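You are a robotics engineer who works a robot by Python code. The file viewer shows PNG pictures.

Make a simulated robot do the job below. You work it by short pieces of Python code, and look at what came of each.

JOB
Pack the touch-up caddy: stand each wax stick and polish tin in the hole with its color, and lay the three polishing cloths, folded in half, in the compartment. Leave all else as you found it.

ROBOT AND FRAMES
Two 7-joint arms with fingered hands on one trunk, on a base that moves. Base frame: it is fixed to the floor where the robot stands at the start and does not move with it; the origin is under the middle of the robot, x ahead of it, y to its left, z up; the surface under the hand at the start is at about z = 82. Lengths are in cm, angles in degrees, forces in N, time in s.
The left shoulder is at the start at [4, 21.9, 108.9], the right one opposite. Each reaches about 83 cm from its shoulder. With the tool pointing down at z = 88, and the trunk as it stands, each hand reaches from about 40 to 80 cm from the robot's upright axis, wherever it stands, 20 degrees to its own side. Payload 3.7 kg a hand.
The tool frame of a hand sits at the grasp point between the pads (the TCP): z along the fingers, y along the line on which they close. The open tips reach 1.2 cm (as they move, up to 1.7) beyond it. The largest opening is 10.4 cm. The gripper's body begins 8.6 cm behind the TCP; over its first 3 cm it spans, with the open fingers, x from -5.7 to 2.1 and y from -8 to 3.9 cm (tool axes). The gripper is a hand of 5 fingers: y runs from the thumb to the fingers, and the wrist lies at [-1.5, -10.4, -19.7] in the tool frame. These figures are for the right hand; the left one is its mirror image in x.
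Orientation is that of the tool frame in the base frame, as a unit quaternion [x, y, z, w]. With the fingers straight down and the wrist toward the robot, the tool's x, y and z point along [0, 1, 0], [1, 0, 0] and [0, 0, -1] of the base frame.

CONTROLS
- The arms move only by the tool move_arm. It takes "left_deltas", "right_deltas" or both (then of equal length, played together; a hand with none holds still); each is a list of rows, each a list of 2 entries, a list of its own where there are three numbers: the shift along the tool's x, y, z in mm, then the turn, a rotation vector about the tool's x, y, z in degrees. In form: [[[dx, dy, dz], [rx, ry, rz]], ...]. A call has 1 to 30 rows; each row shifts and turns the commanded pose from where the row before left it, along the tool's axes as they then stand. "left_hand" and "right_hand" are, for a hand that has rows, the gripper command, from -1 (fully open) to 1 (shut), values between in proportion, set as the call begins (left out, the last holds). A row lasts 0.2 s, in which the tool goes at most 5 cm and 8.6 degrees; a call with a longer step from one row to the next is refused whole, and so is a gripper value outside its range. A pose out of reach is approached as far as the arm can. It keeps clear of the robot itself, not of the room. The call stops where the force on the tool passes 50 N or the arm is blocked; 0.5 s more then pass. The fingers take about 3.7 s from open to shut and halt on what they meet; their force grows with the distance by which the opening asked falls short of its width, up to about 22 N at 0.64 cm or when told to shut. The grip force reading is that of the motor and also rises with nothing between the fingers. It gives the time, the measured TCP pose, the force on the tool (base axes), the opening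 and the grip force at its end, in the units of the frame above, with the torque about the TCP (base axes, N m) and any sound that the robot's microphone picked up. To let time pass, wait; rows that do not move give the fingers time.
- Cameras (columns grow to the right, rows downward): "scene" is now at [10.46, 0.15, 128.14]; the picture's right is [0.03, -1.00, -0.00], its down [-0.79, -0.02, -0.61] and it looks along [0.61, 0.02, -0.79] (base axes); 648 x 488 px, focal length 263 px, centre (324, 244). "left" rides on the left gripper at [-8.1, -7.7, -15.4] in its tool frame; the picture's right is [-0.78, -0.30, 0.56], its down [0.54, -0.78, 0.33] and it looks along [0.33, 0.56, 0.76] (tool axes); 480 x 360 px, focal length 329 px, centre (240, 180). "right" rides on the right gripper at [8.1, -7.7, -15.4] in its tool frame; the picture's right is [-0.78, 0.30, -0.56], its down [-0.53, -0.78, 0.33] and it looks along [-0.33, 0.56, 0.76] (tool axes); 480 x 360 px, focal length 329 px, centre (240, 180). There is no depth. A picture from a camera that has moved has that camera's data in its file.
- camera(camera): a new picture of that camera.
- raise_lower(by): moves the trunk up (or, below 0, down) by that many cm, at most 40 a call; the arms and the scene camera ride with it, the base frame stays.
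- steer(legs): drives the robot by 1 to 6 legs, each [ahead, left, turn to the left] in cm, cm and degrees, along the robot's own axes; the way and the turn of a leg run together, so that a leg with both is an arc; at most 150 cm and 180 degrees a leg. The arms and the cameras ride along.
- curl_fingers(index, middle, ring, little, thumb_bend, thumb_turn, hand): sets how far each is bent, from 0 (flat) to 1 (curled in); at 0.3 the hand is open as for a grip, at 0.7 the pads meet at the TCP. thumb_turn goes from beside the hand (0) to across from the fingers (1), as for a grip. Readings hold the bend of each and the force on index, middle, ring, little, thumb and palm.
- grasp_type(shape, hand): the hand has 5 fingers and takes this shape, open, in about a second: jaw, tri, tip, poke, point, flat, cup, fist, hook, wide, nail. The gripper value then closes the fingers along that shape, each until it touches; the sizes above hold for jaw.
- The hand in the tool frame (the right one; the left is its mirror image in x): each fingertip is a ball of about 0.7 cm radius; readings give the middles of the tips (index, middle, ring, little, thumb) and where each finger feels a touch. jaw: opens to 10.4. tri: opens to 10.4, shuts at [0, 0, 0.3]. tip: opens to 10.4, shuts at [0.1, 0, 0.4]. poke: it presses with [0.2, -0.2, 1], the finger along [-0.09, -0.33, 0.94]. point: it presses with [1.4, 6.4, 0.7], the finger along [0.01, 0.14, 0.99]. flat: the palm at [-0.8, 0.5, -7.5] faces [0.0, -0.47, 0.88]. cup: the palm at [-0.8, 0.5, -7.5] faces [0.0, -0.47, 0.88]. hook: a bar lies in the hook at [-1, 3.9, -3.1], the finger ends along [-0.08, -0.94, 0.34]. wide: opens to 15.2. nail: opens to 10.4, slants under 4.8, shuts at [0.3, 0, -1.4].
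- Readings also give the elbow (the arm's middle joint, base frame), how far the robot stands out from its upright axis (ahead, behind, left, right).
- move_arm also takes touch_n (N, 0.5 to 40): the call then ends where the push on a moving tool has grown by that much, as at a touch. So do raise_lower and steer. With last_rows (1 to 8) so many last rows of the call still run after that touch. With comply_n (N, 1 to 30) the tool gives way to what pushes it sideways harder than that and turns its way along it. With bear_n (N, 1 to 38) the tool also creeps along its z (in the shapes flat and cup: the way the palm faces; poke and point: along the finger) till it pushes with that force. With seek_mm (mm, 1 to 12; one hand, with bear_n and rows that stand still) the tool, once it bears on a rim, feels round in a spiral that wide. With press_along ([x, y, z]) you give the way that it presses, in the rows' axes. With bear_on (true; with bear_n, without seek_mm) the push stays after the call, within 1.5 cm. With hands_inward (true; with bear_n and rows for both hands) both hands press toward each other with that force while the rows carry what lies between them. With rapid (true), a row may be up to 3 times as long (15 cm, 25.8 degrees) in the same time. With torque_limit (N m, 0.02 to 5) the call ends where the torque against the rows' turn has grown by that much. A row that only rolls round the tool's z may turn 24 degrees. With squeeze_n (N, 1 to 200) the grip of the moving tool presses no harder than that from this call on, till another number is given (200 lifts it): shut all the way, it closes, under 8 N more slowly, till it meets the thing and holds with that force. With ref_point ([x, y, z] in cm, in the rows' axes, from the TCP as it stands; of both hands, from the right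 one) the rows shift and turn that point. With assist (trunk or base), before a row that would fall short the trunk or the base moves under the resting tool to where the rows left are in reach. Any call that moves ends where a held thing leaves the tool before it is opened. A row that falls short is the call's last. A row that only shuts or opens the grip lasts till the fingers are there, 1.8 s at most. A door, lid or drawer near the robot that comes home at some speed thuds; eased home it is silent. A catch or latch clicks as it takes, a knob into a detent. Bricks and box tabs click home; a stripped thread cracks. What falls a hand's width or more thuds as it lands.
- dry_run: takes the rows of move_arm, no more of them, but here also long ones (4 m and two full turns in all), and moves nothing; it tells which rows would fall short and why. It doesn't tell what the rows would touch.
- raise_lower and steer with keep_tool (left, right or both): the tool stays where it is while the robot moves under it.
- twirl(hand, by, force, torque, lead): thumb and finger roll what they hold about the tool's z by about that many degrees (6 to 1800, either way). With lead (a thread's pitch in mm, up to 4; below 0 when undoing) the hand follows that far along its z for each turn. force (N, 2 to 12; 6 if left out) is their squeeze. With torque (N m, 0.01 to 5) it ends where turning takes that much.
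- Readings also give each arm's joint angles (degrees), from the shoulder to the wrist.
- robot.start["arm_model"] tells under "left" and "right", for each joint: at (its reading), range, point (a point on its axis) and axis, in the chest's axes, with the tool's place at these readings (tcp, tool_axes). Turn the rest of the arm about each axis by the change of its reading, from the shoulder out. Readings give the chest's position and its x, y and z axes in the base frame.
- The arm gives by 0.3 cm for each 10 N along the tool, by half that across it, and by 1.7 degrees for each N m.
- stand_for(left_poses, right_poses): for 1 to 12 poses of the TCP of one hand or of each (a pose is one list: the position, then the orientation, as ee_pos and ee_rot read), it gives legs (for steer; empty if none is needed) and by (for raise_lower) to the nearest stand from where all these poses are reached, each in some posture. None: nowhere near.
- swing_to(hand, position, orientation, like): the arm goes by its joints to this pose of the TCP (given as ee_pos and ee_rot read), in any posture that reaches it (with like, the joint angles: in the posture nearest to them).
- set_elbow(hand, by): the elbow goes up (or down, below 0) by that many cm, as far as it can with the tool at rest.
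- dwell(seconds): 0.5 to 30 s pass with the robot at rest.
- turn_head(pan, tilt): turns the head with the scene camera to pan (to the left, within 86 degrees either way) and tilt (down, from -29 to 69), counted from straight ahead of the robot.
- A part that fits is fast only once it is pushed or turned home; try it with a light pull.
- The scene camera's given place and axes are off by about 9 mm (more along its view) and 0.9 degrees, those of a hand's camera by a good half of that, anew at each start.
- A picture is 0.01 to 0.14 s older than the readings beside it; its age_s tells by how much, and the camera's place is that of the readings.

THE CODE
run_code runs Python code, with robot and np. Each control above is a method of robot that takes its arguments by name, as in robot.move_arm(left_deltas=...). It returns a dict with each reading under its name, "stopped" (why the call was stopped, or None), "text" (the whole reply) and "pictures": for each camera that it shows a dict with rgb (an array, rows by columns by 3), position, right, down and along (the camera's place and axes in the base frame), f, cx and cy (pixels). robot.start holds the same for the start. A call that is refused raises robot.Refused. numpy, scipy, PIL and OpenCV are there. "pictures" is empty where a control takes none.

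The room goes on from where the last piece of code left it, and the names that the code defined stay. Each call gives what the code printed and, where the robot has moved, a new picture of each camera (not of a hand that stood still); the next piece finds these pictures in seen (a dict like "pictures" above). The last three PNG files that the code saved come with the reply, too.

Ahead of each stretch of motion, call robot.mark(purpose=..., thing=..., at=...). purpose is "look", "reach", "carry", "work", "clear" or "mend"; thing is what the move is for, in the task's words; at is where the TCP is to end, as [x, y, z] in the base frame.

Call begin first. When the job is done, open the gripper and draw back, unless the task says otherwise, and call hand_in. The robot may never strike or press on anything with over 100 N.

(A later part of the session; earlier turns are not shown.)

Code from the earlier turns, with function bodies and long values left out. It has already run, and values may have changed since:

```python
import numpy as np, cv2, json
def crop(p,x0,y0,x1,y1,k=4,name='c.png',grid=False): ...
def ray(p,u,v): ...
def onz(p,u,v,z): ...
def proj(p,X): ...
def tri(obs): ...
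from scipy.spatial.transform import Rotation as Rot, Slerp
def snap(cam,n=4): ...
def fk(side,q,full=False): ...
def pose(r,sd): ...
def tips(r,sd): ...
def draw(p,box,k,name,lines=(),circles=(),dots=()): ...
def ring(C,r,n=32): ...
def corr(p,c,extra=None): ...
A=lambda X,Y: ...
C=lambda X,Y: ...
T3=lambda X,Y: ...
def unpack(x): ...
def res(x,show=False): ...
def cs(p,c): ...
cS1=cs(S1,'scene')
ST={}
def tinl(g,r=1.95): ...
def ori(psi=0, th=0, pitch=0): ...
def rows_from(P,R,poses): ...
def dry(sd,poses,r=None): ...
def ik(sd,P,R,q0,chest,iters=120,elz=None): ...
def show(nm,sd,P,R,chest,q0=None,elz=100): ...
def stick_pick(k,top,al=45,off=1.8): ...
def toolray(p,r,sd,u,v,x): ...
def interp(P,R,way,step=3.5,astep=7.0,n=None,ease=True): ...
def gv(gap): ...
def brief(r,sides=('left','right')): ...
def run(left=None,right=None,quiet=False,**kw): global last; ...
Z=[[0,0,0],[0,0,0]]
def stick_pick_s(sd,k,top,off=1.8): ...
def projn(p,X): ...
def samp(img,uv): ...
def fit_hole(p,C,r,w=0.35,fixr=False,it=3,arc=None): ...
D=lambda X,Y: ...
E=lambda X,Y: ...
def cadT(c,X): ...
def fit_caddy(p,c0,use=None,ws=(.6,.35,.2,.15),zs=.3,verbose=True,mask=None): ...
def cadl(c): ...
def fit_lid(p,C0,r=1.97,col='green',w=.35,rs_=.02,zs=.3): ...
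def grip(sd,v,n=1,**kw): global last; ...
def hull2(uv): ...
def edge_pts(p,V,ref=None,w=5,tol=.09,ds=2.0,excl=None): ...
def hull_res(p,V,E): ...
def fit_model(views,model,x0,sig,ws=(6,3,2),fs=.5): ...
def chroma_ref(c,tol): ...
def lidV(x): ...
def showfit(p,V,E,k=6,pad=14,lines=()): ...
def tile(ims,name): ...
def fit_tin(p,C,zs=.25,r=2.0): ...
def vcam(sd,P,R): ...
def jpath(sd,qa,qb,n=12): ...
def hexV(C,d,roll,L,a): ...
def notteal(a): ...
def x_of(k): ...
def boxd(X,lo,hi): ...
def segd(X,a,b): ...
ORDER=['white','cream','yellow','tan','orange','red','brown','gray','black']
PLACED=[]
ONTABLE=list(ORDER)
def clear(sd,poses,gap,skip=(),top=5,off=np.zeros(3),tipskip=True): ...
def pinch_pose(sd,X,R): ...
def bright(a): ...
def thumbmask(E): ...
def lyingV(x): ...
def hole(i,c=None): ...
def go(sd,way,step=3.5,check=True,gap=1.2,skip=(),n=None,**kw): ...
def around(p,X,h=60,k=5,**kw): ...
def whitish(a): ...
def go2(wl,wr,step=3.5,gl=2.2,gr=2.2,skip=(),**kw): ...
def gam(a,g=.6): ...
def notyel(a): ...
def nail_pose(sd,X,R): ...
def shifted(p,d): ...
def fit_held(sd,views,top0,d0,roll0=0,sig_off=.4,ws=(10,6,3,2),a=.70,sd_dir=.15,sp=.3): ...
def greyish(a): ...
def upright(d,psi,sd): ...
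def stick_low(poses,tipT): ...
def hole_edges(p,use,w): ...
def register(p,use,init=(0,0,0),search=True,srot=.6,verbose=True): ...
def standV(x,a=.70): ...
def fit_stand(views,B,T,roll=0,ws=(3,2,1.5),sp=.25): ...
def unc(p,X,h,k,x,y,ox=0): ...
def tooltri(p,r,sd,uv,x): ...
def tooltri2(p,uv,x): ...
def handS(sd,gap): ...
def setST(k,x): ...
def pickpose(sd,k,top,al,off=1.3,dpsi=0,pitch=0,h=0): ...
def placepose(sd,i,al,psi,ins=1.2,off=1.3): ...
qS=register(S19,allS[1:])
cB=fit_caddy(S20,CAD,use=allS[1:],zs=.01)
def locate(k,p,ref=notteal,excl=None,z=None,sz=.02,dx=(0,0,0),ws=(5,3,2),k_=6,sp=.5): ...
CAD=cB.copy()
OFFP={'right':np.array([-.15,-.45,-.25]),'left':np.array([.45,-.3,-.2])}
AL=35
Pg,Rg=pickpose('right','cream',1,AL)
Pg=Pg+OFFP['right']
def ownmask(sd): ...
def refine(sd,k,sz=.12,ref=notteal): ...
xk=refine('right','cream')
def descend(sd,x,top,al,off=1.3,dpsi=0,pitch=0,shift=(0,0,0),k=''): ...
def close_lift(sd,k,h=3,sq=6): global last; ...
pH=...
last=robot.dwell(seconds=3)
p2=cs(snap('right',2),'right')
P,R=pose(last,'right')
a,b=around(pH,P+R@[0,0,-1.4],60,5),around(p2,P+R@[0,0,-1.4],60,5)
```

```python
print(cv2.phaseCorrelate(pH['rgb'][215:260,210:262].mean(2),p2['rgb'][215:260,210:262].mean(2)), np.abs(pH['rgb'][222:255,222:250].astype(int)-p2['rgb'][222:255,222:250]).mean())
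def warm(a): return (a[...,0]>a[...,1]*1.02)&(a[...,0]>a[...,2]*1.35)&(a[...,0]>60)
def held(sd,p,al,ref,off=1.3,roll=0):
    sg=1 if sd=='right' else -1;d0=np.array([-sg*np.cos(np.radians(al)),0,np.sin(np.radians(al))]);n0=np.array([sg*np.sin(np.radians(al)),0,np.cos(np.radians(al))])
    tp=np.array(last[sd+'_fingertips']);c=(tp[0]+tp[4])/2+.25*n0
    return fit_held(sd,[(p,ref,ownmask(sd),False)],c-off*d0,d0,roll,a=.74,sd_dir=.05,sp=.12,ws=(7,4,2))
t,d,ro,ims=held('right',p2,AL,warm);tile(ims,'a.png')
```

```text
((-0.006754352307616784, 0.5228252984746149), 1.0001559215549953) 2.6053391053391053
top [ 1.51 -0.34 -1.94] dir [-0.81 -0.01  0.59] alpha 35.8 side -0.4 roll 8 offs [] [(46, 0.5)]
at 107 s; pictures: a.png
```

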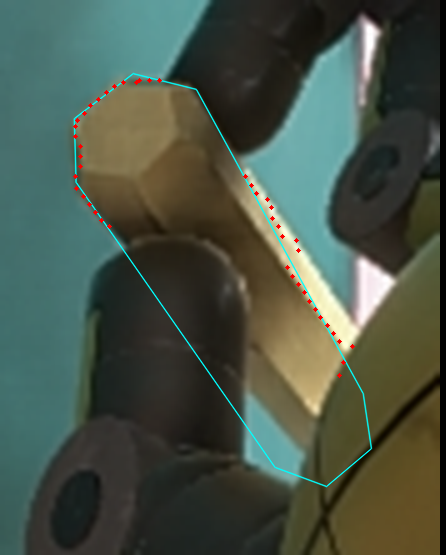

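```python
def ownmask(sd,m=-2.5):
    def f(E):
        P,R=pose(last,sd);S=handS(sd,max(last[sd+'_finger_gap'],1.0));v=vcam(sd,P,R);S=S[12:23];X=P+S[:,:3]@R.T
        uv=projn(v,X);rad=S[:,3]*v['f']/((X-v['position'])@v['along'])
        return (np.linalg.norm(E[:,None]-uv[None],axis=2)<rad[None]+m).any(1)
    return f
def warm(a): return (a[...,0]>a[...,1]*.97)&(a[...,0]>a[...,2]*1.1)&(a[...,0]>55)
t,d,ro,ims=held('right',p2,30,warm);t2,d2,ro2,ims2=held('right',p2,35,warm);tile(ims+ims2,'a.png')
```

```text
top [ 1.5  -0.3  -1.83] dir [-0.86  0.    0.52] alpha 31.1 side 0.1 roll 7 offs [] [(64, 0.15)]
top [ 1.52 -0.34 -1.89] dir [-0.85  0.02  0.53] alpha 32.1 side 0.9 roll 6 offs [] [(64, 0.14)]
at 107 s; pictures: a.png
```

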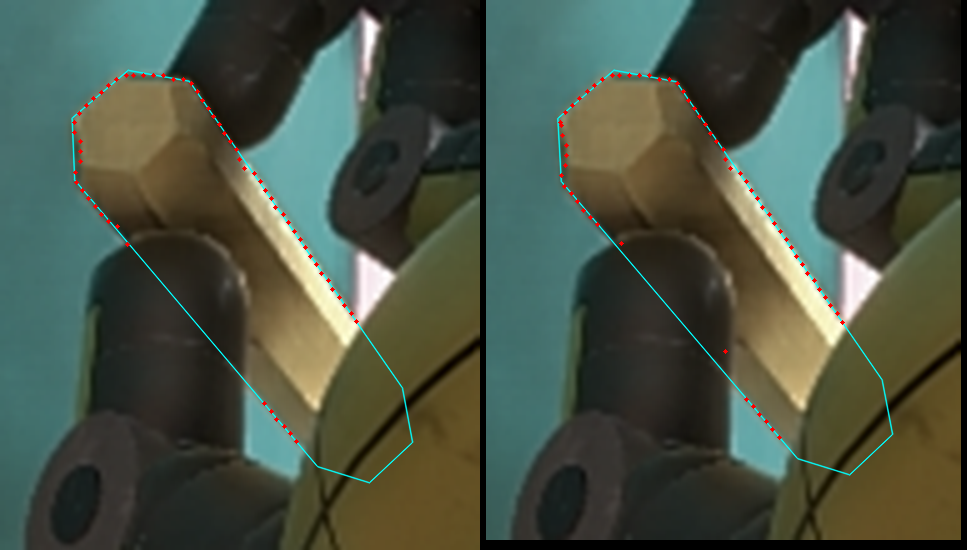

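```python
HELD={'left':None,'right':None};handS0=handS
def handS(sd,gap):
    S=handS0(sd,gap)
    if HELD[sd] is not None:
        t,d=HELD[sd];S=np.vstack([S]+[np.r_[t+d*w,.72] for w in np.linspace(.7,6.7,7)])
    return S
OFFH={'right':np.array([-.3,-.3,-.1]),'left':np.array([.26,-.34,-.29])}
def hover_pose(sd,i,psi,h=1.4):
    t,d=HELD[sd];Rp=upright(d,psi,sd);return hole(i)+OFFH[sd]+[0,0,h]-Rp@(t+7.4*d),Rp
def view_stand(sd,i,k,use=None):
    global qO,qS,qW,pcS
    ot='left' if sd=='right' else 'right';use=use or [f's{j}' for j in range(9) if ORDER[j] not in PLACED]
    t,d=HELD[sd];P,R=pose(last,sd);B=P+R@(t+7.4*d)-OFFH[sd];T=P+R@t-OFFH[sd]
    near=sorted(use,key=lambda s_:abs(int(s_[1])-i))
    qO=register(cs(snap(ot,3),ot),near[:4]);qS=register(cs(snap('scene',3),'scene'),near[:7]);qW=cs(snap(sd,1),sd)
    pcS=(B+T)/2-[0,0,1];ln=[[B,T]]
    tile([around(qW,P+R@t,60,4),around(qO,pcS,60,6,lines=ln+cadl(CAD)),around(qS,pcS,30,12,lines=ln+cadl(CAD))],'a.png');print('pred foot',B,'hole',hole(i));return B,T
HELD['right']=((t+t2)/2,(d+d2)/np.linalg.norm(d+d2))
Pp,Rp=hover_pose('right',1,38)
robot.mark(purpose="carry",thing="cream wax stick",at=list(Pp))
go('right',[([33,-24,89.5],ori(112,-24)),([21,-11,94],ori(72,15)),(Pp+[1.5,-3.5,2],upright(HELD['right'][1],42,'right')@Rot.from_euler('y',-8,degrees=True).as_matrix()),(Pp,Rp)])
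B,T=view_stand('right',1,'cream')
```

```text
22 rows; every row is in reach [('block', (1.22, 21, 86)), ('up_white', (1.92, 21, 83)), ('tinblue', (2.34, 21, 86))]
t 112.0 stopped None
right [7.73, 5.95, 91.32] F [0.2, 0.1, -1.1] gap 1.04 grip 2.6 ff [2.6, 0.1, 0.0, 0.0, 2.6, 0.1] q [36.6, 39.3, -56.3, 140.4, 65.3, -50.2, 63.9] el [4.71, -40.79, 89.2]
   tips [[0.31, 1.23, -1.42], [-0.85, -0.34, -5.36], [-2.49, -0.44, -6.25], [-3.72, -0.75, -6.85], [0.29, -1.45, -1.49]] bend [0.74, 0.97, 1.0, 1.0, 0.5, 1.0]
reg [-0.29  0.22  0.29 -0.13  0.07  0.39 -0.12] {'s1': 21, 's2': 20, 's3': 32, 's4': 32} med px 0.1
reg [ 0.    0.   -0.01  0.01  0.   -0.03 -0.05] {'s1': 17, 's3': 25, 's4': 32, 's5': 32, 's6': 32, 's7': 30} med px 0.09
pred foot [ 8.28  5.44 86.29] hole [ 8.42  5.39 84.94]
at 112 s; pictures: scene, right, a.png
```

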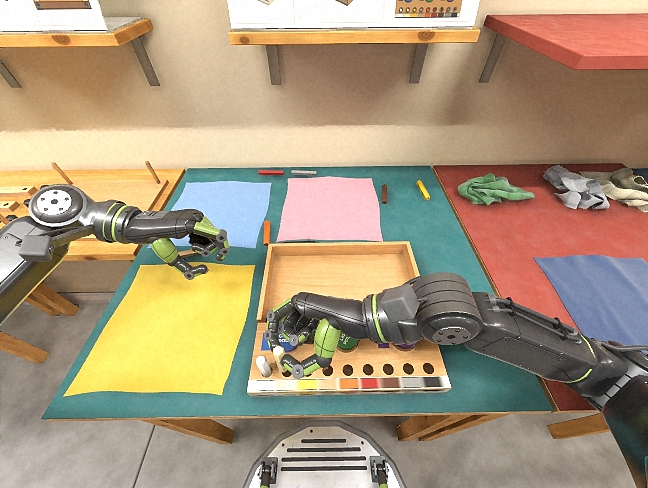

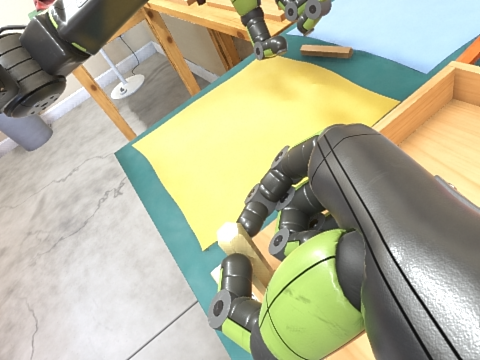

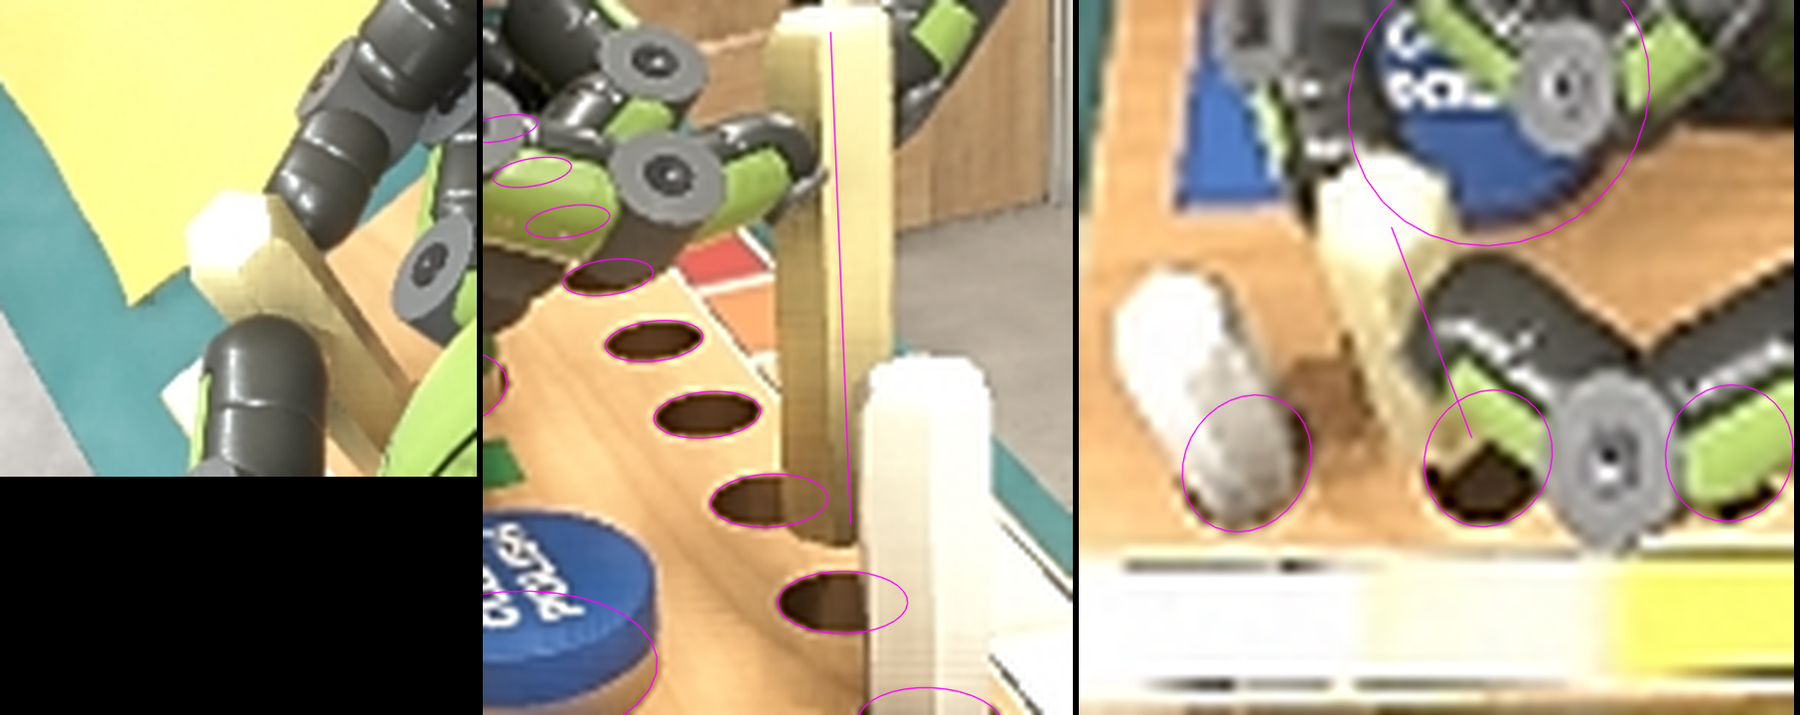

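```python
robot.mark(purpose="carry",thing="cream wax stick",at=last['right_ee_pos'])
last=robot.set_elbow(hand='right',by=9);brief(last,['right'])
B,T=view_stand('right',1,'cream')
```

```text
t 113.2 stopped None
right [7.8, 5.89, 91.23] F [0.4, 0.0, -1.1] gap 1.04 grip 2.9 ff [2.6, 0.0, 0.0, 0.0, 2.5, 0.0] q [62.6, 46.5, -83.9, 140.5, 58.6, -31.0, 79.8] el [9.29, -43.7, 98.6]
   tips [[0.31, 1.23, -1.42], [-0.85, -0.34, -5.36], [-2.49, -0.44, -6.25], [-3.72, -0.75, -6.85], [0.29, -1.45, -1.49]] bend [0.74, 0.97, 1.0, 1.0, 0.5, 1.0]
reg [-0.31  0.12  0.24 -0.14  0.14  0.41 -0.12] {'s1': 21, 's2': 20, 's3': 32, 's4': 32} med px 0.11
reg [ 0.01  0.   -0.01 -0.02 -0.02  0.02 -0.06] {'s1': 17, 's3': 25, 's4': 32, 's5': 31, 's6': 32, 's7': 29} med px 0.1
pred foot [ 8.33  5.35 86.2 ] hole [ 8.42  5.39 84.94]
at 113 s; pictures: scene, a.png
```

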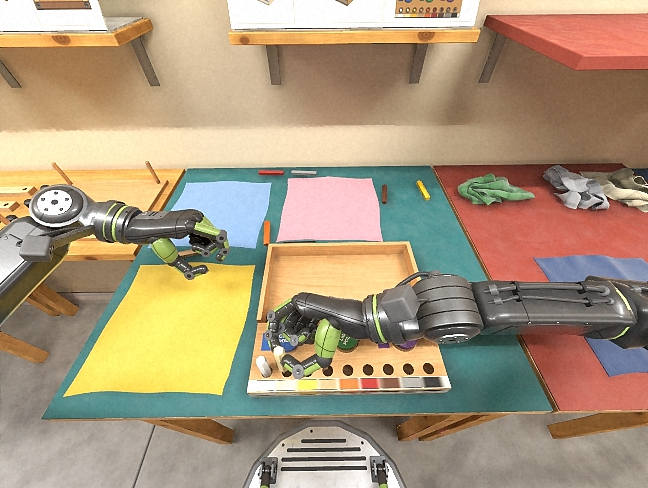

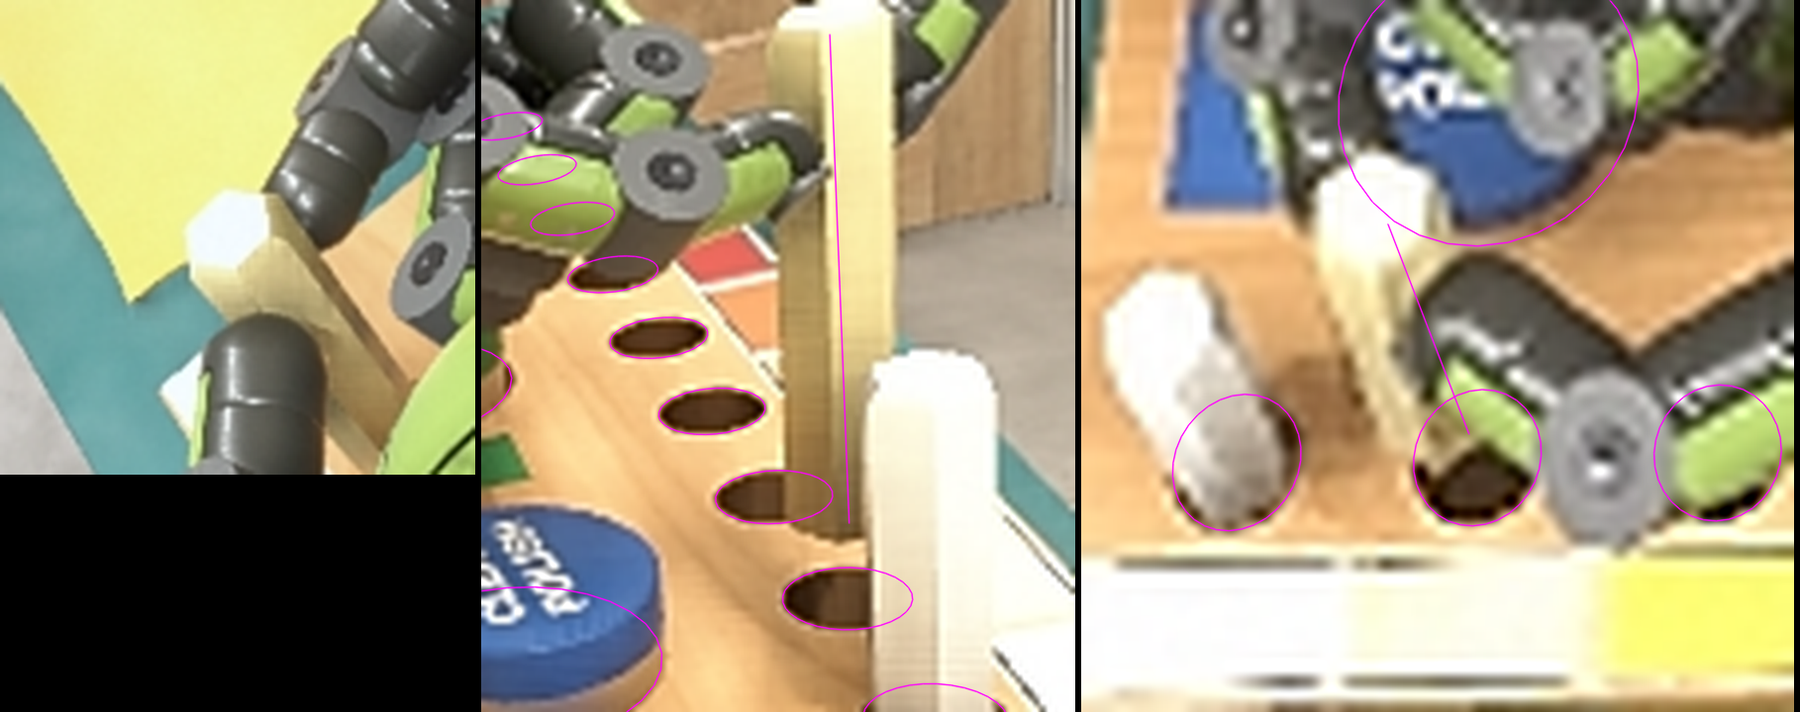

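```python
def occl(p,sd,B,T,m=0.5):
    P,R=pose(last,sd);S=handS0(sd,1.0);X=P+S[:,:3]@R.T-OFFH[sd];rr=S[:,3].copy()
    for k in PLACED:
        c=hole(ORDER.index(k));X=np.vstack([X]+[c+[0,0,z] for z in np.linspace(0,4.8,9)]);rr=np.r_[rr,np.full(9,.8)]
    dep=(X-p['position'])@p['along'];uv=projn(p,X);rad=rr*p['f']/dep
    ax=np.array([B+(T-B)*w for w in np.linspace(0,1,20)]);au=projn(p,ax);ad=(ax-p['position'])@p['along']
    def f(E):
        sdp=ad[np.linalg.norm(E[:,None]-au[None],axis=2).argmin(1)]
        return ((np.linalg.norm(E[:,None]-uv[None],axis=2)<rad[None]+m)&(dep[None]<sdp[:,None]+.2)&(dep[None]>1)).any(1)
    return f
def standV(x,a=.735):
    d=np.array([x[3],x[4],1.]);d/=np.linalg.norm(d);return hexV(x[:3]+d*3.7,d,x[5],7.4,a)
def measure(sd,i,B,T,refO=None,refS=None,ws=(4,2.5,1.5)):
    x,ims=fit_stand([(qO,refO,occl(qO,sd,B,T)),(qS,refS,occl(qS,sd,B,T))],B,T,ws=ws);tile(ims,'a.png');print('to hole',(hole(i)-x[:3]));return x
xs=measure('right',1,B+[.1,.1,0],T+[.05,.1,0.1])
```

```text
foot [ 8.5   5.6  86.47] lean deg [-0.77 -0.64] roll 4 [(79, 0.18), (27, 0.41)]
to hole [-0.08 -0.2  -1.53]
at 113 s; pictures: a.png
```

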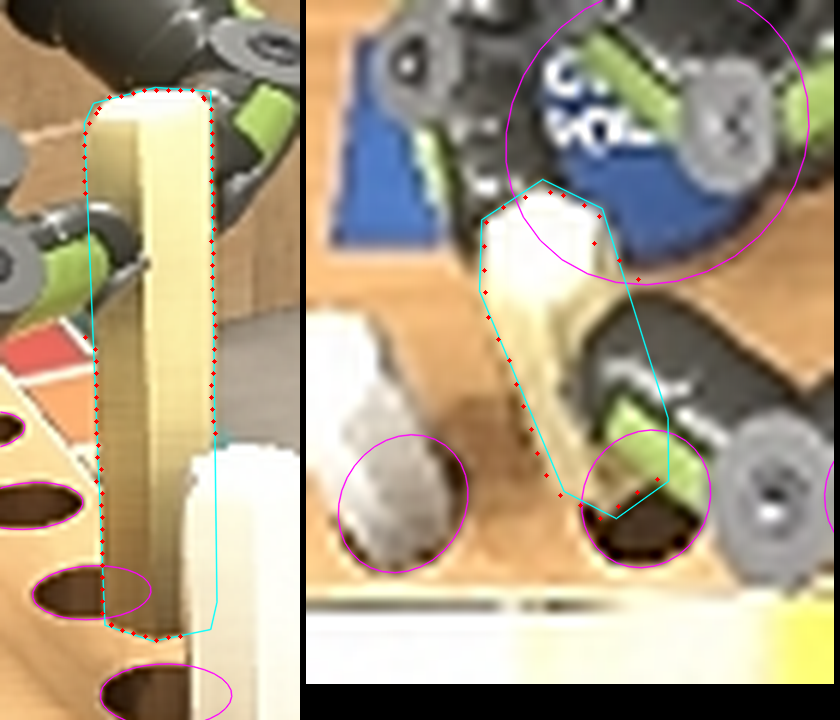

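```python
def insert(sd,i,xs,k,ins=1.3,bias=(0,0),fixlean=False):
    P,R=pose(last,sd);dl=np.r_[(hole(i)-xs[:3])[:2]+bias,0];h=xs[2]-CAD[2];t,d=HELD[sd];R2=R
    if fixlean:
        v=np.array([xs[3],xs[4],1]);v/=np.linalg.norm(v);R2=Rot.from_rotvec(np.cross(v,[0,0,1])).as_matrix()@R;dl=dl+(R-R2)@(t+7.4*d)
    zs=[z for z in(h-1.1,h-.7,h-.4,h-.18,h,h+.2,h+.45,h+.75,h+1.05,h+1.35) if 0.1<z<h+ins-.1]+[h+ins]
    ps=[(P+dl-[0,0,z],R2) for z in zs];hs=HELD[sd];HELD[sd]=None;print(clear(sd,ps,1.0,[],4,off=OFFH[sd]));HELD[sd]=hs
    robot.mark(purpose="carry",thing=k+" wax stick",at=list(ps[-1][0]))
    run(**{sd:ps},touch_n=1.5);print('went down',round(P[2]-last[sd+'_ee_pos'][2],2),'of',round(h+ins,2))
    ot='left' if sd=='right' else 'right';c=hole(i)+[0,0,2]
    w=cs(snap(sd,1),sd);P,R=pose(last,sd)
    tile([around(w,P+R@t,60,4),around(cs(snap(ot,2),ot),c,55,5),around(cs(snap('scene',2),'scene'),c,30,9)],'a.png')
OFFH['right']=np.array([-.42,-.5,-.35])
insert('right',1,xs,'cream')
```

```text
[('tinblue', (0.95, 9, 48)), ('up_white', (1.12, 9, 0)), ('block', (1.87, 9, 48)), ('tingreen', (2.06, 9, 54))]
t 115.5 stopped None
right [7.65, 5.63, 88.46] F [0.3, 0.4, -1.1] gap 1.04 grip 3.3 ff [2.7, 0.0, 0.0, 0.1, 2.6, 0.0] q [58.6, 47.2, -86.2, 138.5, 56.0, -28.2, 76.2] el [8.17, -43.92, 97.21]
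   tips [[0.31, 1.23, -1.42], [-0.85, -0.34, -5.36], [-2.49, -0.44, -6.25], [-3.72, -0.75, -6.85], [0.29, -1.45, -1.49]] bend [0.74, 0.97, 1.0, 1.0, 0.5, 1.0]
went down 2.77 of 2.83
at 116 s; pictures: scene, right, a.png
```

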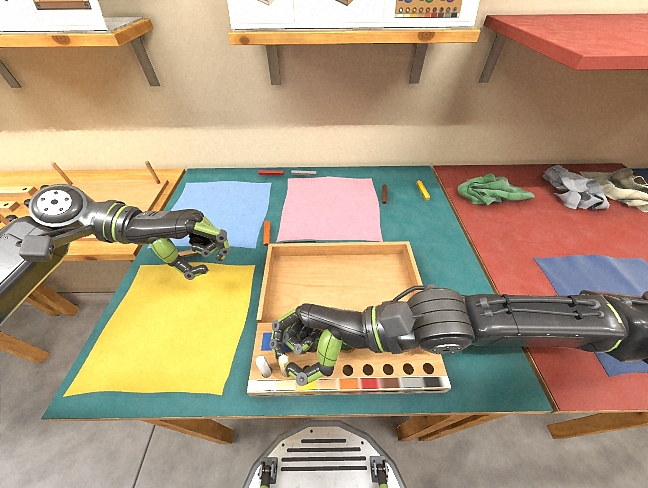

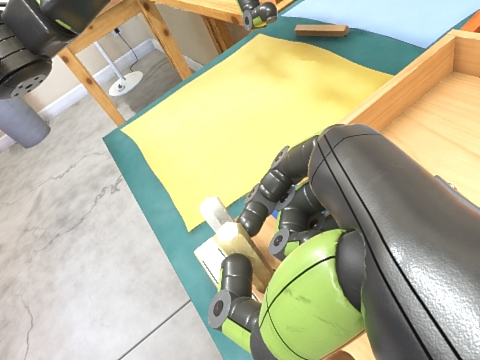

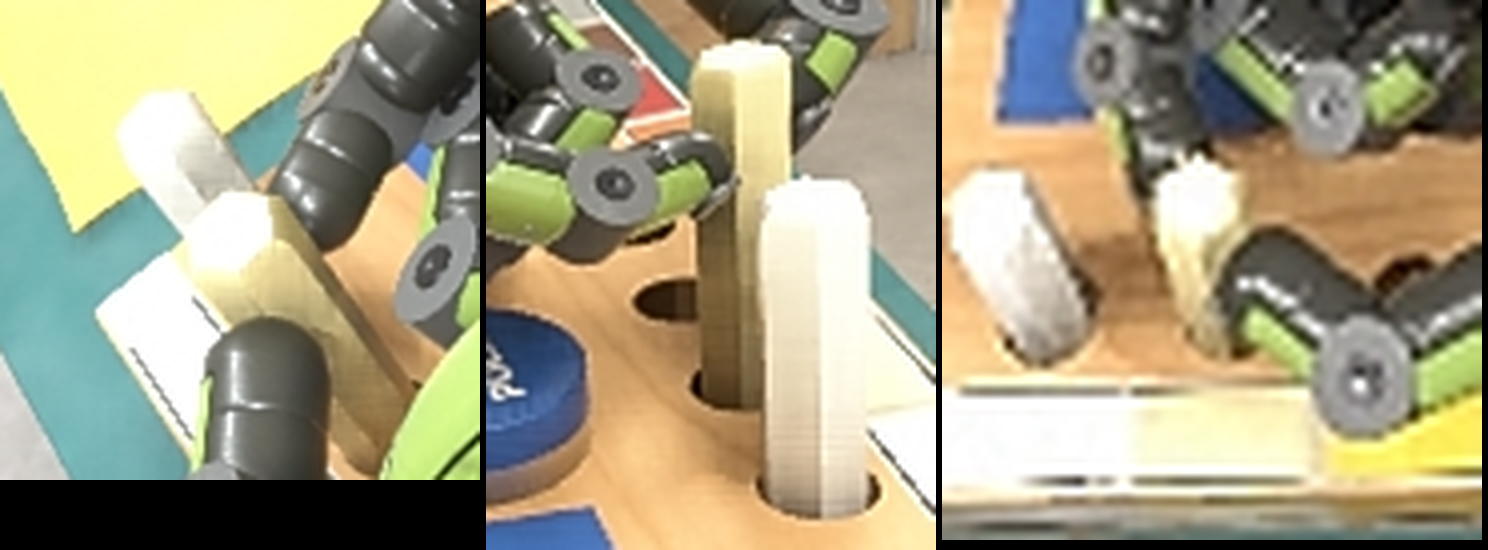

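```python
def release(sd,k,gap=2.4):
    global last
    robot.mark(purpose="clear",thing=k+" wax stick",at=list(pose(last,sd)[0]+[0,0,3]))
    last=robot.move_arm(**{sd+'_deltas':[Z],sd+'_hand':gv(gap)});HELD[sd]=None;PLACED.append(k);print('open',last[sd+'_finger_gap'],last[sd+'_finger forces'])
release('right','cream')
PR,RR=pose(last,'right');Pg,Rg=pickpose('right','yellow',1,AL);Pg=Pg+OFFP['right']
robot.mark(purpose="reach",thing="yellow wax stick",at=list(Pg+[0,0,2.5]))
go('right',[(PR+[0,0,3.2],RR),([20,-4,93.5],ori(55,28)),([38,-19,89.5],ori(80,-15)),(Pg+[0,0,2.5],Rg)],gap=2.4,skip=['yellow'])
xk=refine('right','yellow',sz=.05)
```

```text
open 2.38 [0.0, 0.0, 0.0, 0.0, 0.1, 0.0]
21 rows; every row is in reach [('up_cream', (0.77, 0, 0)), ('up_white', (1.67, 0, 0)), ('table', (2.58, 20, 1))]
t 121.6 stopped None
right [53.86, -28.49, 84.42] F [-0.3, -0.5, -0.3] gap 2.35 grip 0.0 ff [0.1, 0.0, 0.0, 0.0, 0.1, 0.1] q [74.2, 34.4, -64.9, 38.7, 113.7, -64.2, -116.0] el [15.0, -38.52, 102.48]
   tips [[0.21, 1.82, -1.37], [-0.94, -0.43, -4.65], [-2.52, -0.7, -5.46], [-3.57, -0.89, -6.14], [0.3, -2.0, -1.57]] bend [0.71, 0.93, 0.95, 0.96, 0.5, 1.0]
yellow [  55.76  -28.63   82.51 -175.52    7.4     0.72   27.32] [(48, 0.11)]
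at 122 s; pictures: scene, right, a.png
```

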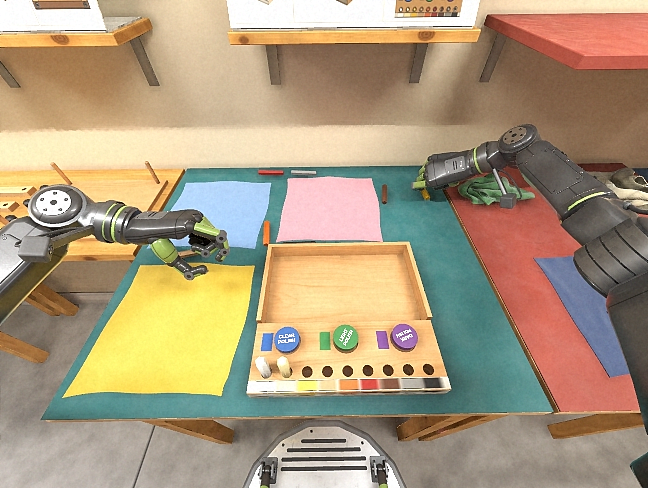

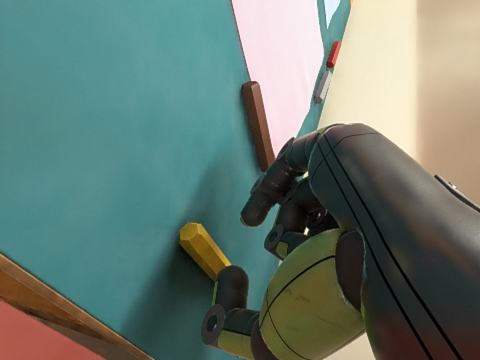

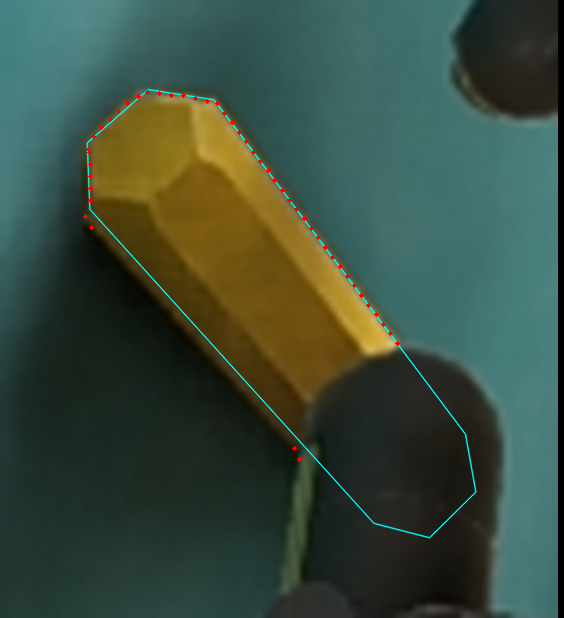

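```python
descend('right',xk+[-.25,-.1,.03,0,0,0,0],1,AL,k='yellow')
if last['stopped']:
    pH=close_lift('right','yellow');t,d,ro,ims=held('right',pH,32,lambda a:(a[...,0]>a[...,1]*1.0)&(a[...,0]>a[...,2]*1.4)&(a[...,0]>35));tile(ims,'b.png')
```

```text
aim [ 54.14 -28.84  81.79]
t 124.0 stopped stopped in row 8 (right hand): the force on the tool changed by as much as was asked; the commanded pose now lies on the row's line, as far along as the tool got
right [54.22, -28.83, 81.79] F [0.2, -0.6, 0.5] gap 2.46 grip 0.0 ff [0.8, 0.0, 0.0, 0.1, 0.1, 0.0] q [72.8, 31.1, -63.5, 31.5, 113.9, -64.9, -121.6] el [15.7, -36.91, 101.6]
   tips [[0.28, 1.89, -1.41], [-0.94, -0.43, -4.65], [-2.52, -0.7, -5.46], [-3.57, -0.89, -6.14], [0.3, -2.0, -1.57]] bend [0.71, 0.93, 0.95, 0.96, 0.5, 1.0]
shut 1.04 [6.1, 0.0, 0.1, 0.0, 5.3, 0.0] [-0.2, 0.3, 1.2] [[0.27, 0.59, -0.96], None, None, None, [0.32, -0.8, -1.26]]
t 127.4 stopped None
right [54.09, -28.75, 84.89] F [0.1, -0.4, -0.4] gap 0.98 grip 2.8 ff [3.5, 0.0, 0.0, 0.0, 3.3, 0.0] q [74.8, 33.4, -63.4, 36.4, 112.2, -65.9, -116.7] el [15.32, -38.01, 102.71]
   tips [[0.33, 1.12, -1.28], [-0.9, -0.48, -5.4], [-2.47, -0.62, -6.13], [-3.67, -0.68, -6.69], [0.23, -1.4, -1.49]] bend [0.74, 0.98, 0.99, 1.0, 0.5, 1.0]
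[[0.25, 0.6, -1.17], None, None, None, [0.3, -0.78, -1.19]]
top [ 1.36 -0.35 -1.8 ] dir [-0.86 -0.01  0.51] alpha 31.0 side -0.4 roll -1 offs [] [(63, 0.2)]
at 127 s; pictures: scene, right, a.png, b.png
```

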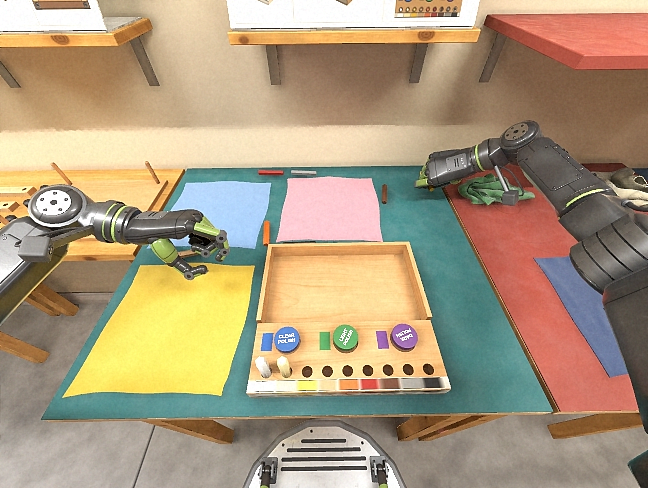

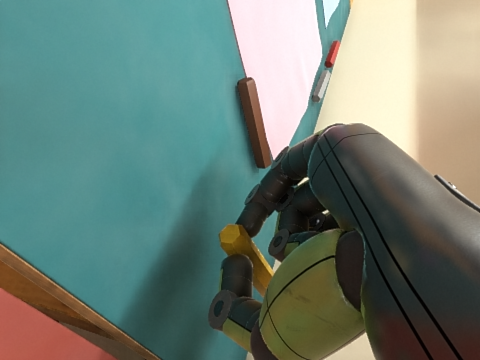

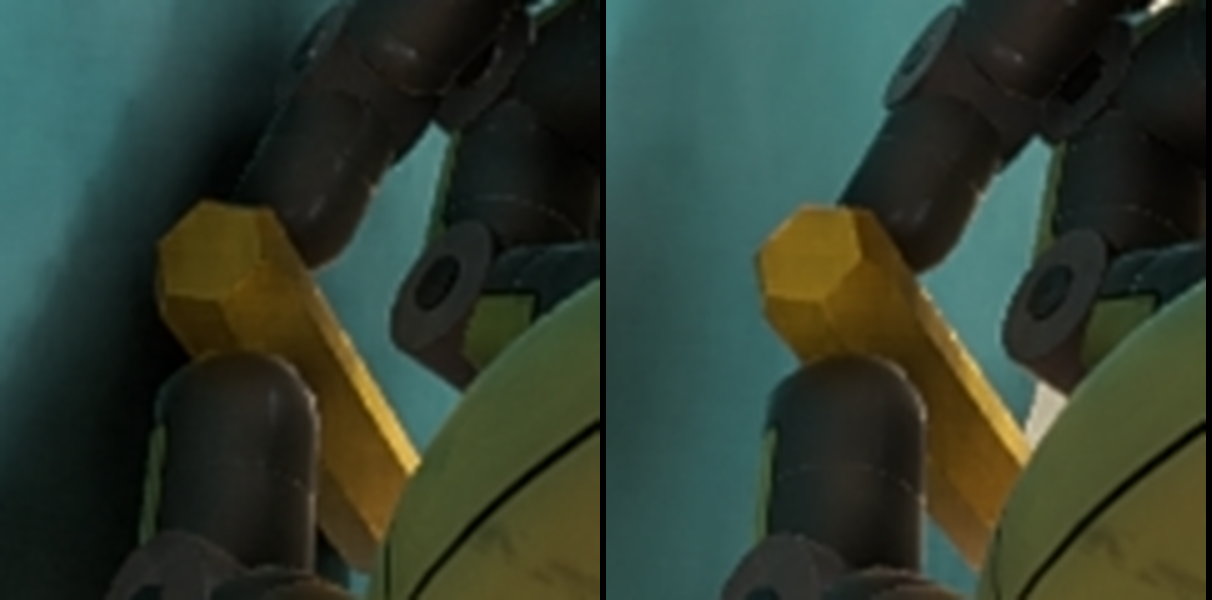

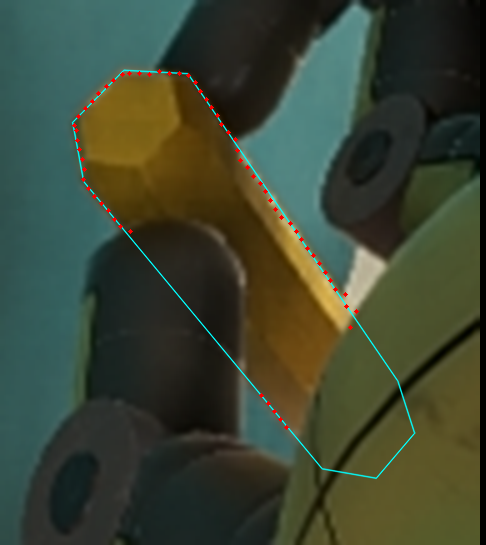

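```python
def carry(sd,i,k,via,psi,h=1.3):
    Pp,Rp=hover_pose(sd,i,psi,h);sg=1 if sd=='right' else -1
    robot.mark(purpose="carry",thing=k+" wax stick",at=list(Pp))
    go(sd,via+[(Pp+[1.5,-3*sg,2],upright(HELD[sd][1],psi+4*sg,sd)@Rot.from_euler('y',-8*sg,degrees=True).as_matrix()),(Pp,Rp)])
HELD['right']=(t,d)
carry('right',2,'yellow',[([40,-21,89.5],ori(82,-18)),([22,-9,93.5],ori(58,22))],38)
B,T=view_stand('right',2,'yellow');import shutil;shutil.copy('a.png','b.png')
xs=measure('right',2,B,T)
```

```text
20 rows; every row is in reach [('block', (0.87, 19, 86)), ('tingreen', (1.76, 16, 86)), ('up_cream', (1.94, 19, 0))]
t 132.5 stopped None
right [7.82, 2.63, 91.13] F [0.3, 0.2, -1.1] gap 0.92 grip 3.0 ff [3.3, 0.0, 0.0, 0.0, 3.0, 0.1] q [61.6, 55.0, -83.6, 142.0, 69.0, -26.3, 67.2] el [6.1, -46.8, 99.81]
   tips [[0.33, 1.12, -1.28], [-0.85, -0.36, -5.46], [-2.5, -0.55, -6.16], [-3.65, -0.68, -6.75], [0.3, -1.32, -1.5]] bend [0.74, 0.98, 0.99, 1.0, 0.5, 1.0]
reg [-0.26  0.28  0.33 -0.06 -0.01  0.35 -0.14] {'s2': 19, 's3': 19, 's4': 32, 's5': 32} med px 0.12
reg [ 0.02 -0.   -0.06 -0.02 -0.01  0.01 -0.06] {'s2': 17, 's4': 17, 's5': 32, 's6': 32, 's7': 32, 's8': 32} med px 0.1
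pred foot [ 8.46  2.23 86.17] hole [ 8.42  2.32 84.94]
foot [ 8.51  2.42 86.16] lean deg [-1.77 -1.38] roll 63 [(71, 0.16), (27, 0.33)]
to hole [-0.08 -0.1  -1.22]
at 133 s; pictures: scene, right, b.png, a.png
```

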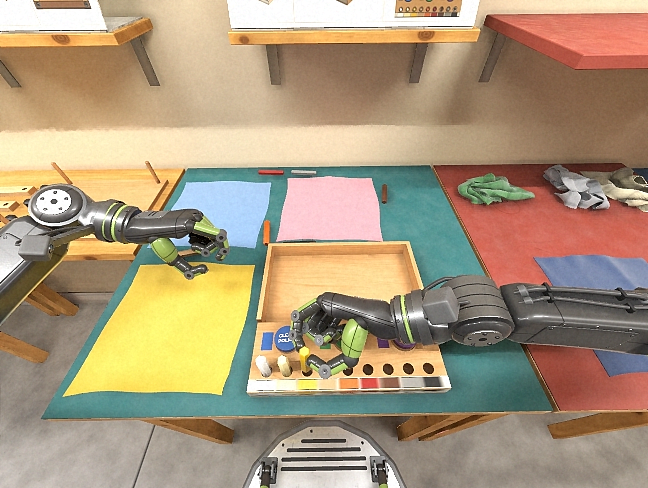

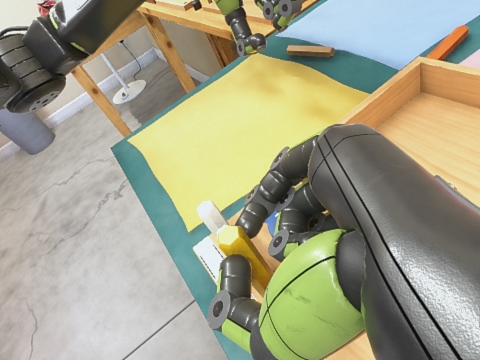

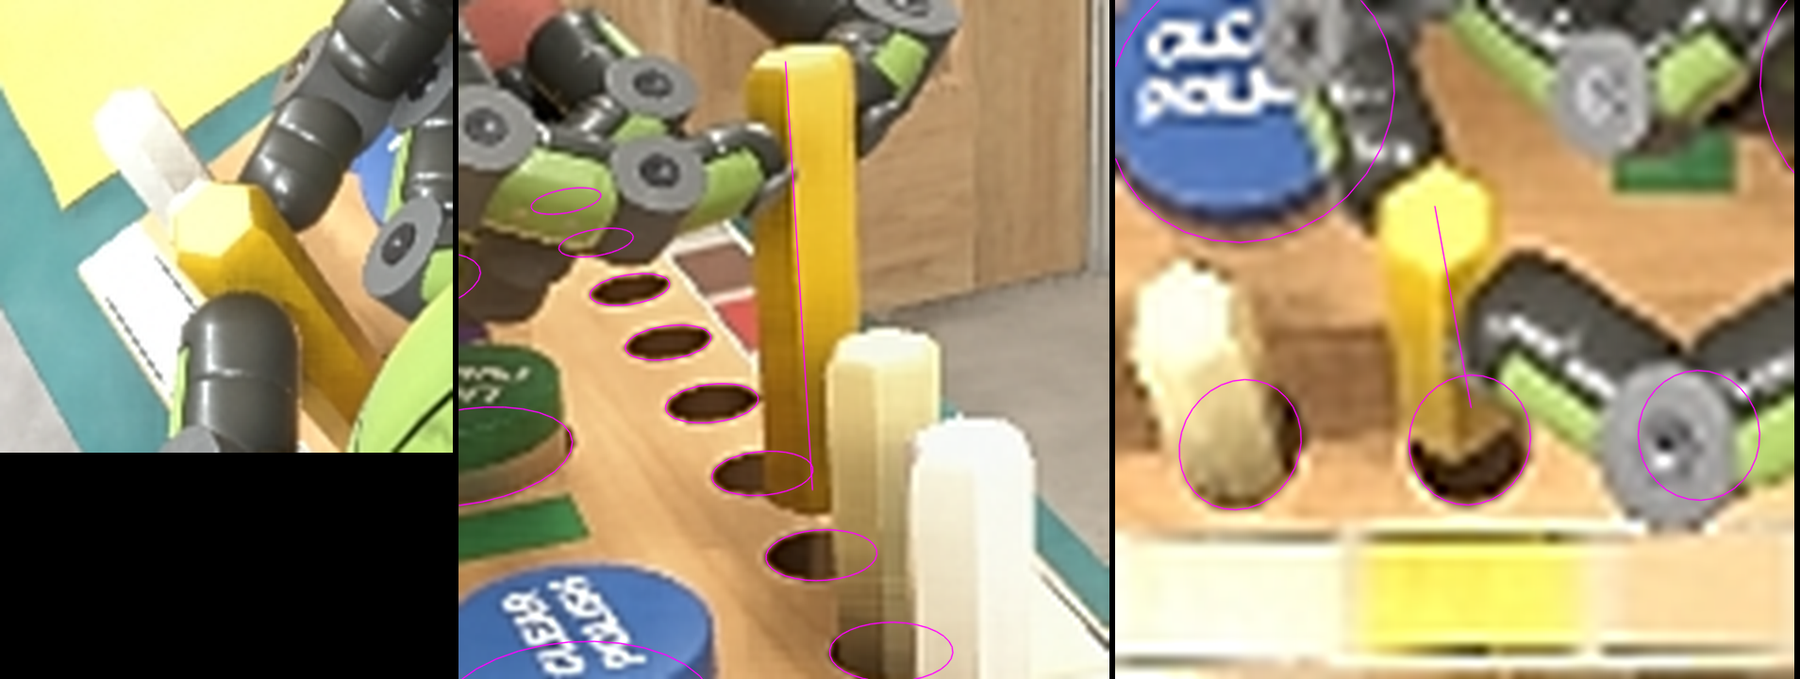

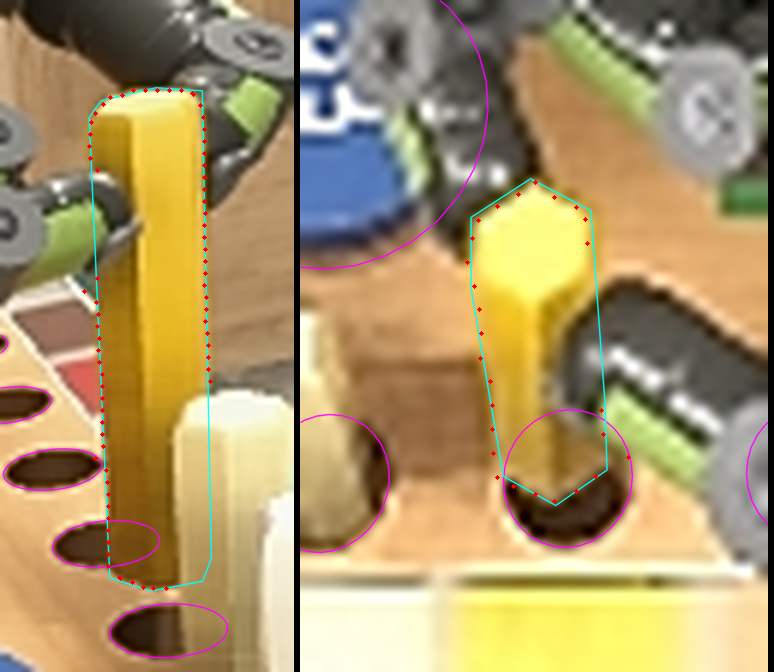

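```python
insert('right',2,xs,'yellow',bias=(.02,.02))
```

```text
[('tingreen', (0.69, 9, 51)), ('up_cream', (1.2, 7, 0)), ('block', (2.04, 9, 48)), ('tinblue', (3.09, 9, 37))]
t 134.9 stopped None
right [7.73, 2.61, 88.59] F [0.4, 0.2, -1.2] gap 0.92 grip 3.1 ff [3.2, 0.1, 0.1, 0.1, 2.9, 0.0] q [58.1, 54.8, -85.8, 139.9, 66.6, -23.9, 64.1] el [5.5, -46.8, 98.59]
   tips [[0.33, 1.12, -1.28], [-0.85, -0.36, -5.46], [-2.5, -0.55, -6.16], [-3.65, -0.68, -6.75], [0.3, -1.32, -1.5]] bend [0.74, 0.98, 0.99, 1.0, 0.5, 1.0]
went down 2.54 of 2.52
at 135 s; pictures: scene, right, a.png
```

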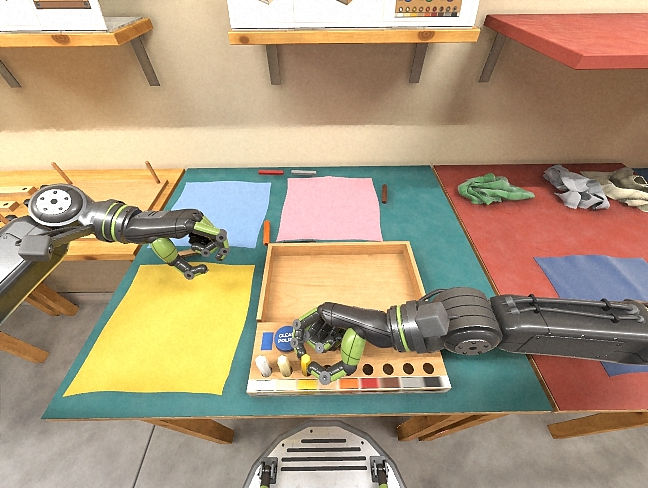

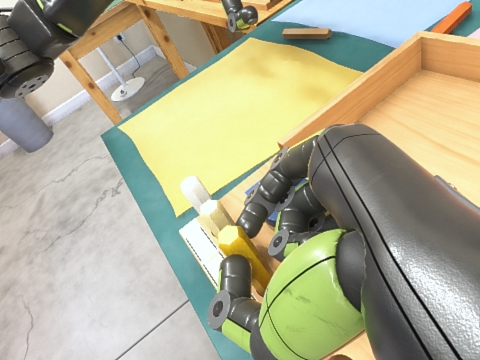

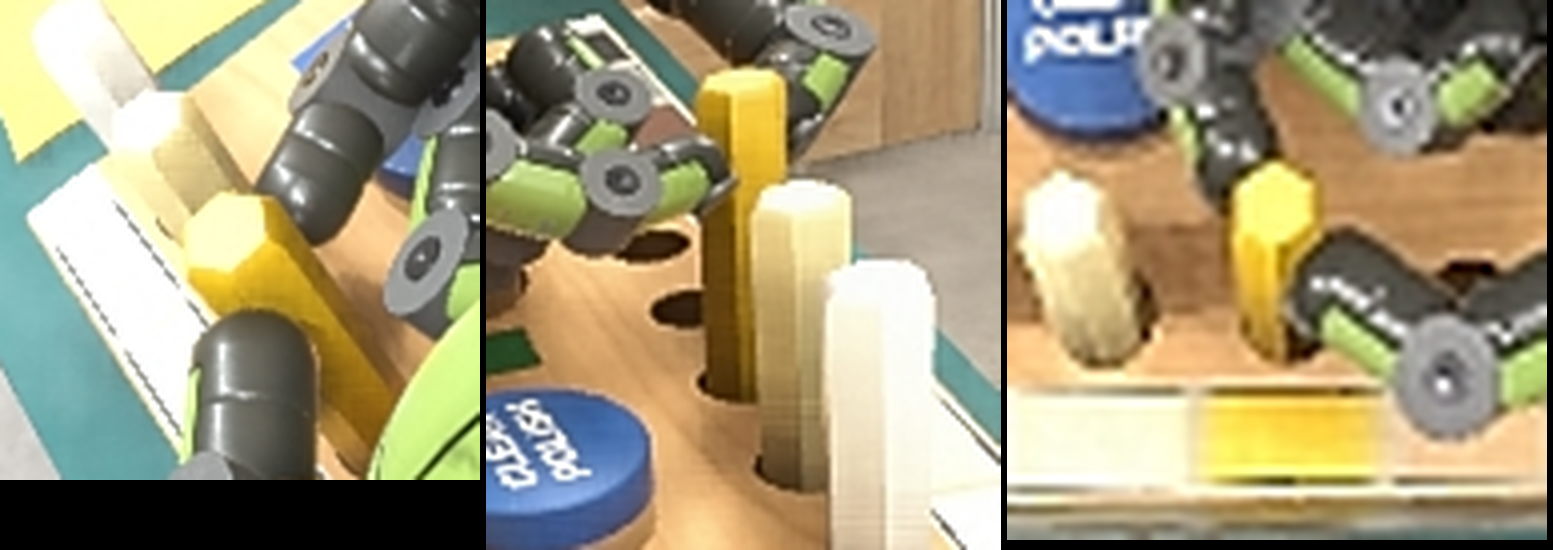

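```python
release('right','yellow')
x,im=locate('tan',cS1,z=82.75);setST('tan',x if abs(x[3]+76)<10 else x);print(ST['tan'])
PR,RR=pose(last,'right');ch=np.array(last['chest position'])
Pg,Rg=pickpose('left','tan',1,38);Pg=Pg+OFFP['left']
show('tan','left',Pg+[0,0,2.5],Rg,ch,last['left_joint angles'])
RPARK=(np.array([23,-13,92.5]),ori(72,25,30))
robot.mark(purpose="reach",thing="tan wax stick",at=list(Pg+[0,0,2.5]))
go2([([29,23,90.5],ori(-28,8,14)),(Pg+[0,0,2.5],Rg)],[(PR+[0,0,3.2],RR),([15,-4,94],ori(52,45,10)),RPARK],skip=['tan'],left_hand=gv(2.4))
xk=refine('left','tan',sz=.05,ref=lambda a:(a[...,0]>a[...,1]*1.08)&(a[...,0]>a[...,2]*1.2)&(a[...,0]>30))
```

```text
open 2.55 [0.0, 0.0, 0.0, 0.0, 0.1, 0.0]
tan [ 34.1   28.91  82.75 -74.77   7.38   0.7   28.56] [(53, 0.52)]
(array([33.13, 32.48, 82.75]), array([35.07, 25.34, 82.75]))
tan        err 0.0 0.0 q [  77   38  -88  104   33 -111   61] elbow [ 14.  40. 103.] wrist [ 28.  14. 101.]
20 rows; every row is in reach hands 16.4 [('table', (2.62, 19, 1)), ('wallF', (4.03, 19, 75)), ('wallL', (4.04, 19, 75))] [('up_yellow', (-0.03, 0, 0)), ('up_cream', (1.28, 0, 0)), ('tingreen', (1.43, 0, 50))]
t 141.3 stopped None
left [34.85, 27.26, 84.47] F [-0.2, -0.2, 0.2] gap 2.35 grip 0.2 ff [0.0, 0.0, 0.1, 0.0, 0.0, 0.0] q [67.9, 37.8, -76.8, 105.3, 24.8, -115.2, 54.3] el [13.5, 39.7, 99.69]
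   tips [[-0.21, 1.89, -1.42], [0.79, -0.36, -4.68], [2.55, -0.67, -5.55], [3.71, -0.83, -6.13], [-0.25, -2.01, -1.52]] bend [0.71, 0.93, 0.95, 0.96, 0.5, 1.0]
right [23.01, -12.96, 92.52] F [0.3, 0.2, -0.8] gap 2.55 grip 0.1 ff [0.1, 0.1, 0.0, 0.1, 0.0, 0.0] q [56.1, 62.8, -59.6, 106.0, 140.6, -57.9, -50.5] el [2.41, -49.41, 101.0]
   tips [[0.19, 2.02, -1.38], [-0.8, -0.4, -4.67], [-2.5, -0.69, -5.64], [-3.56, -0.74, -6.19], [0.24, -1.98, -1.48]] bend [0.71, 0.93, 0.95, 0.96, 0.5, 1.0]
tan [ 34.57  29.59  82.6  -75.23   7.4    0.76  31.73] [(64, 0.12)]
at 141 s; pictures: scene, right, left, a.png
```

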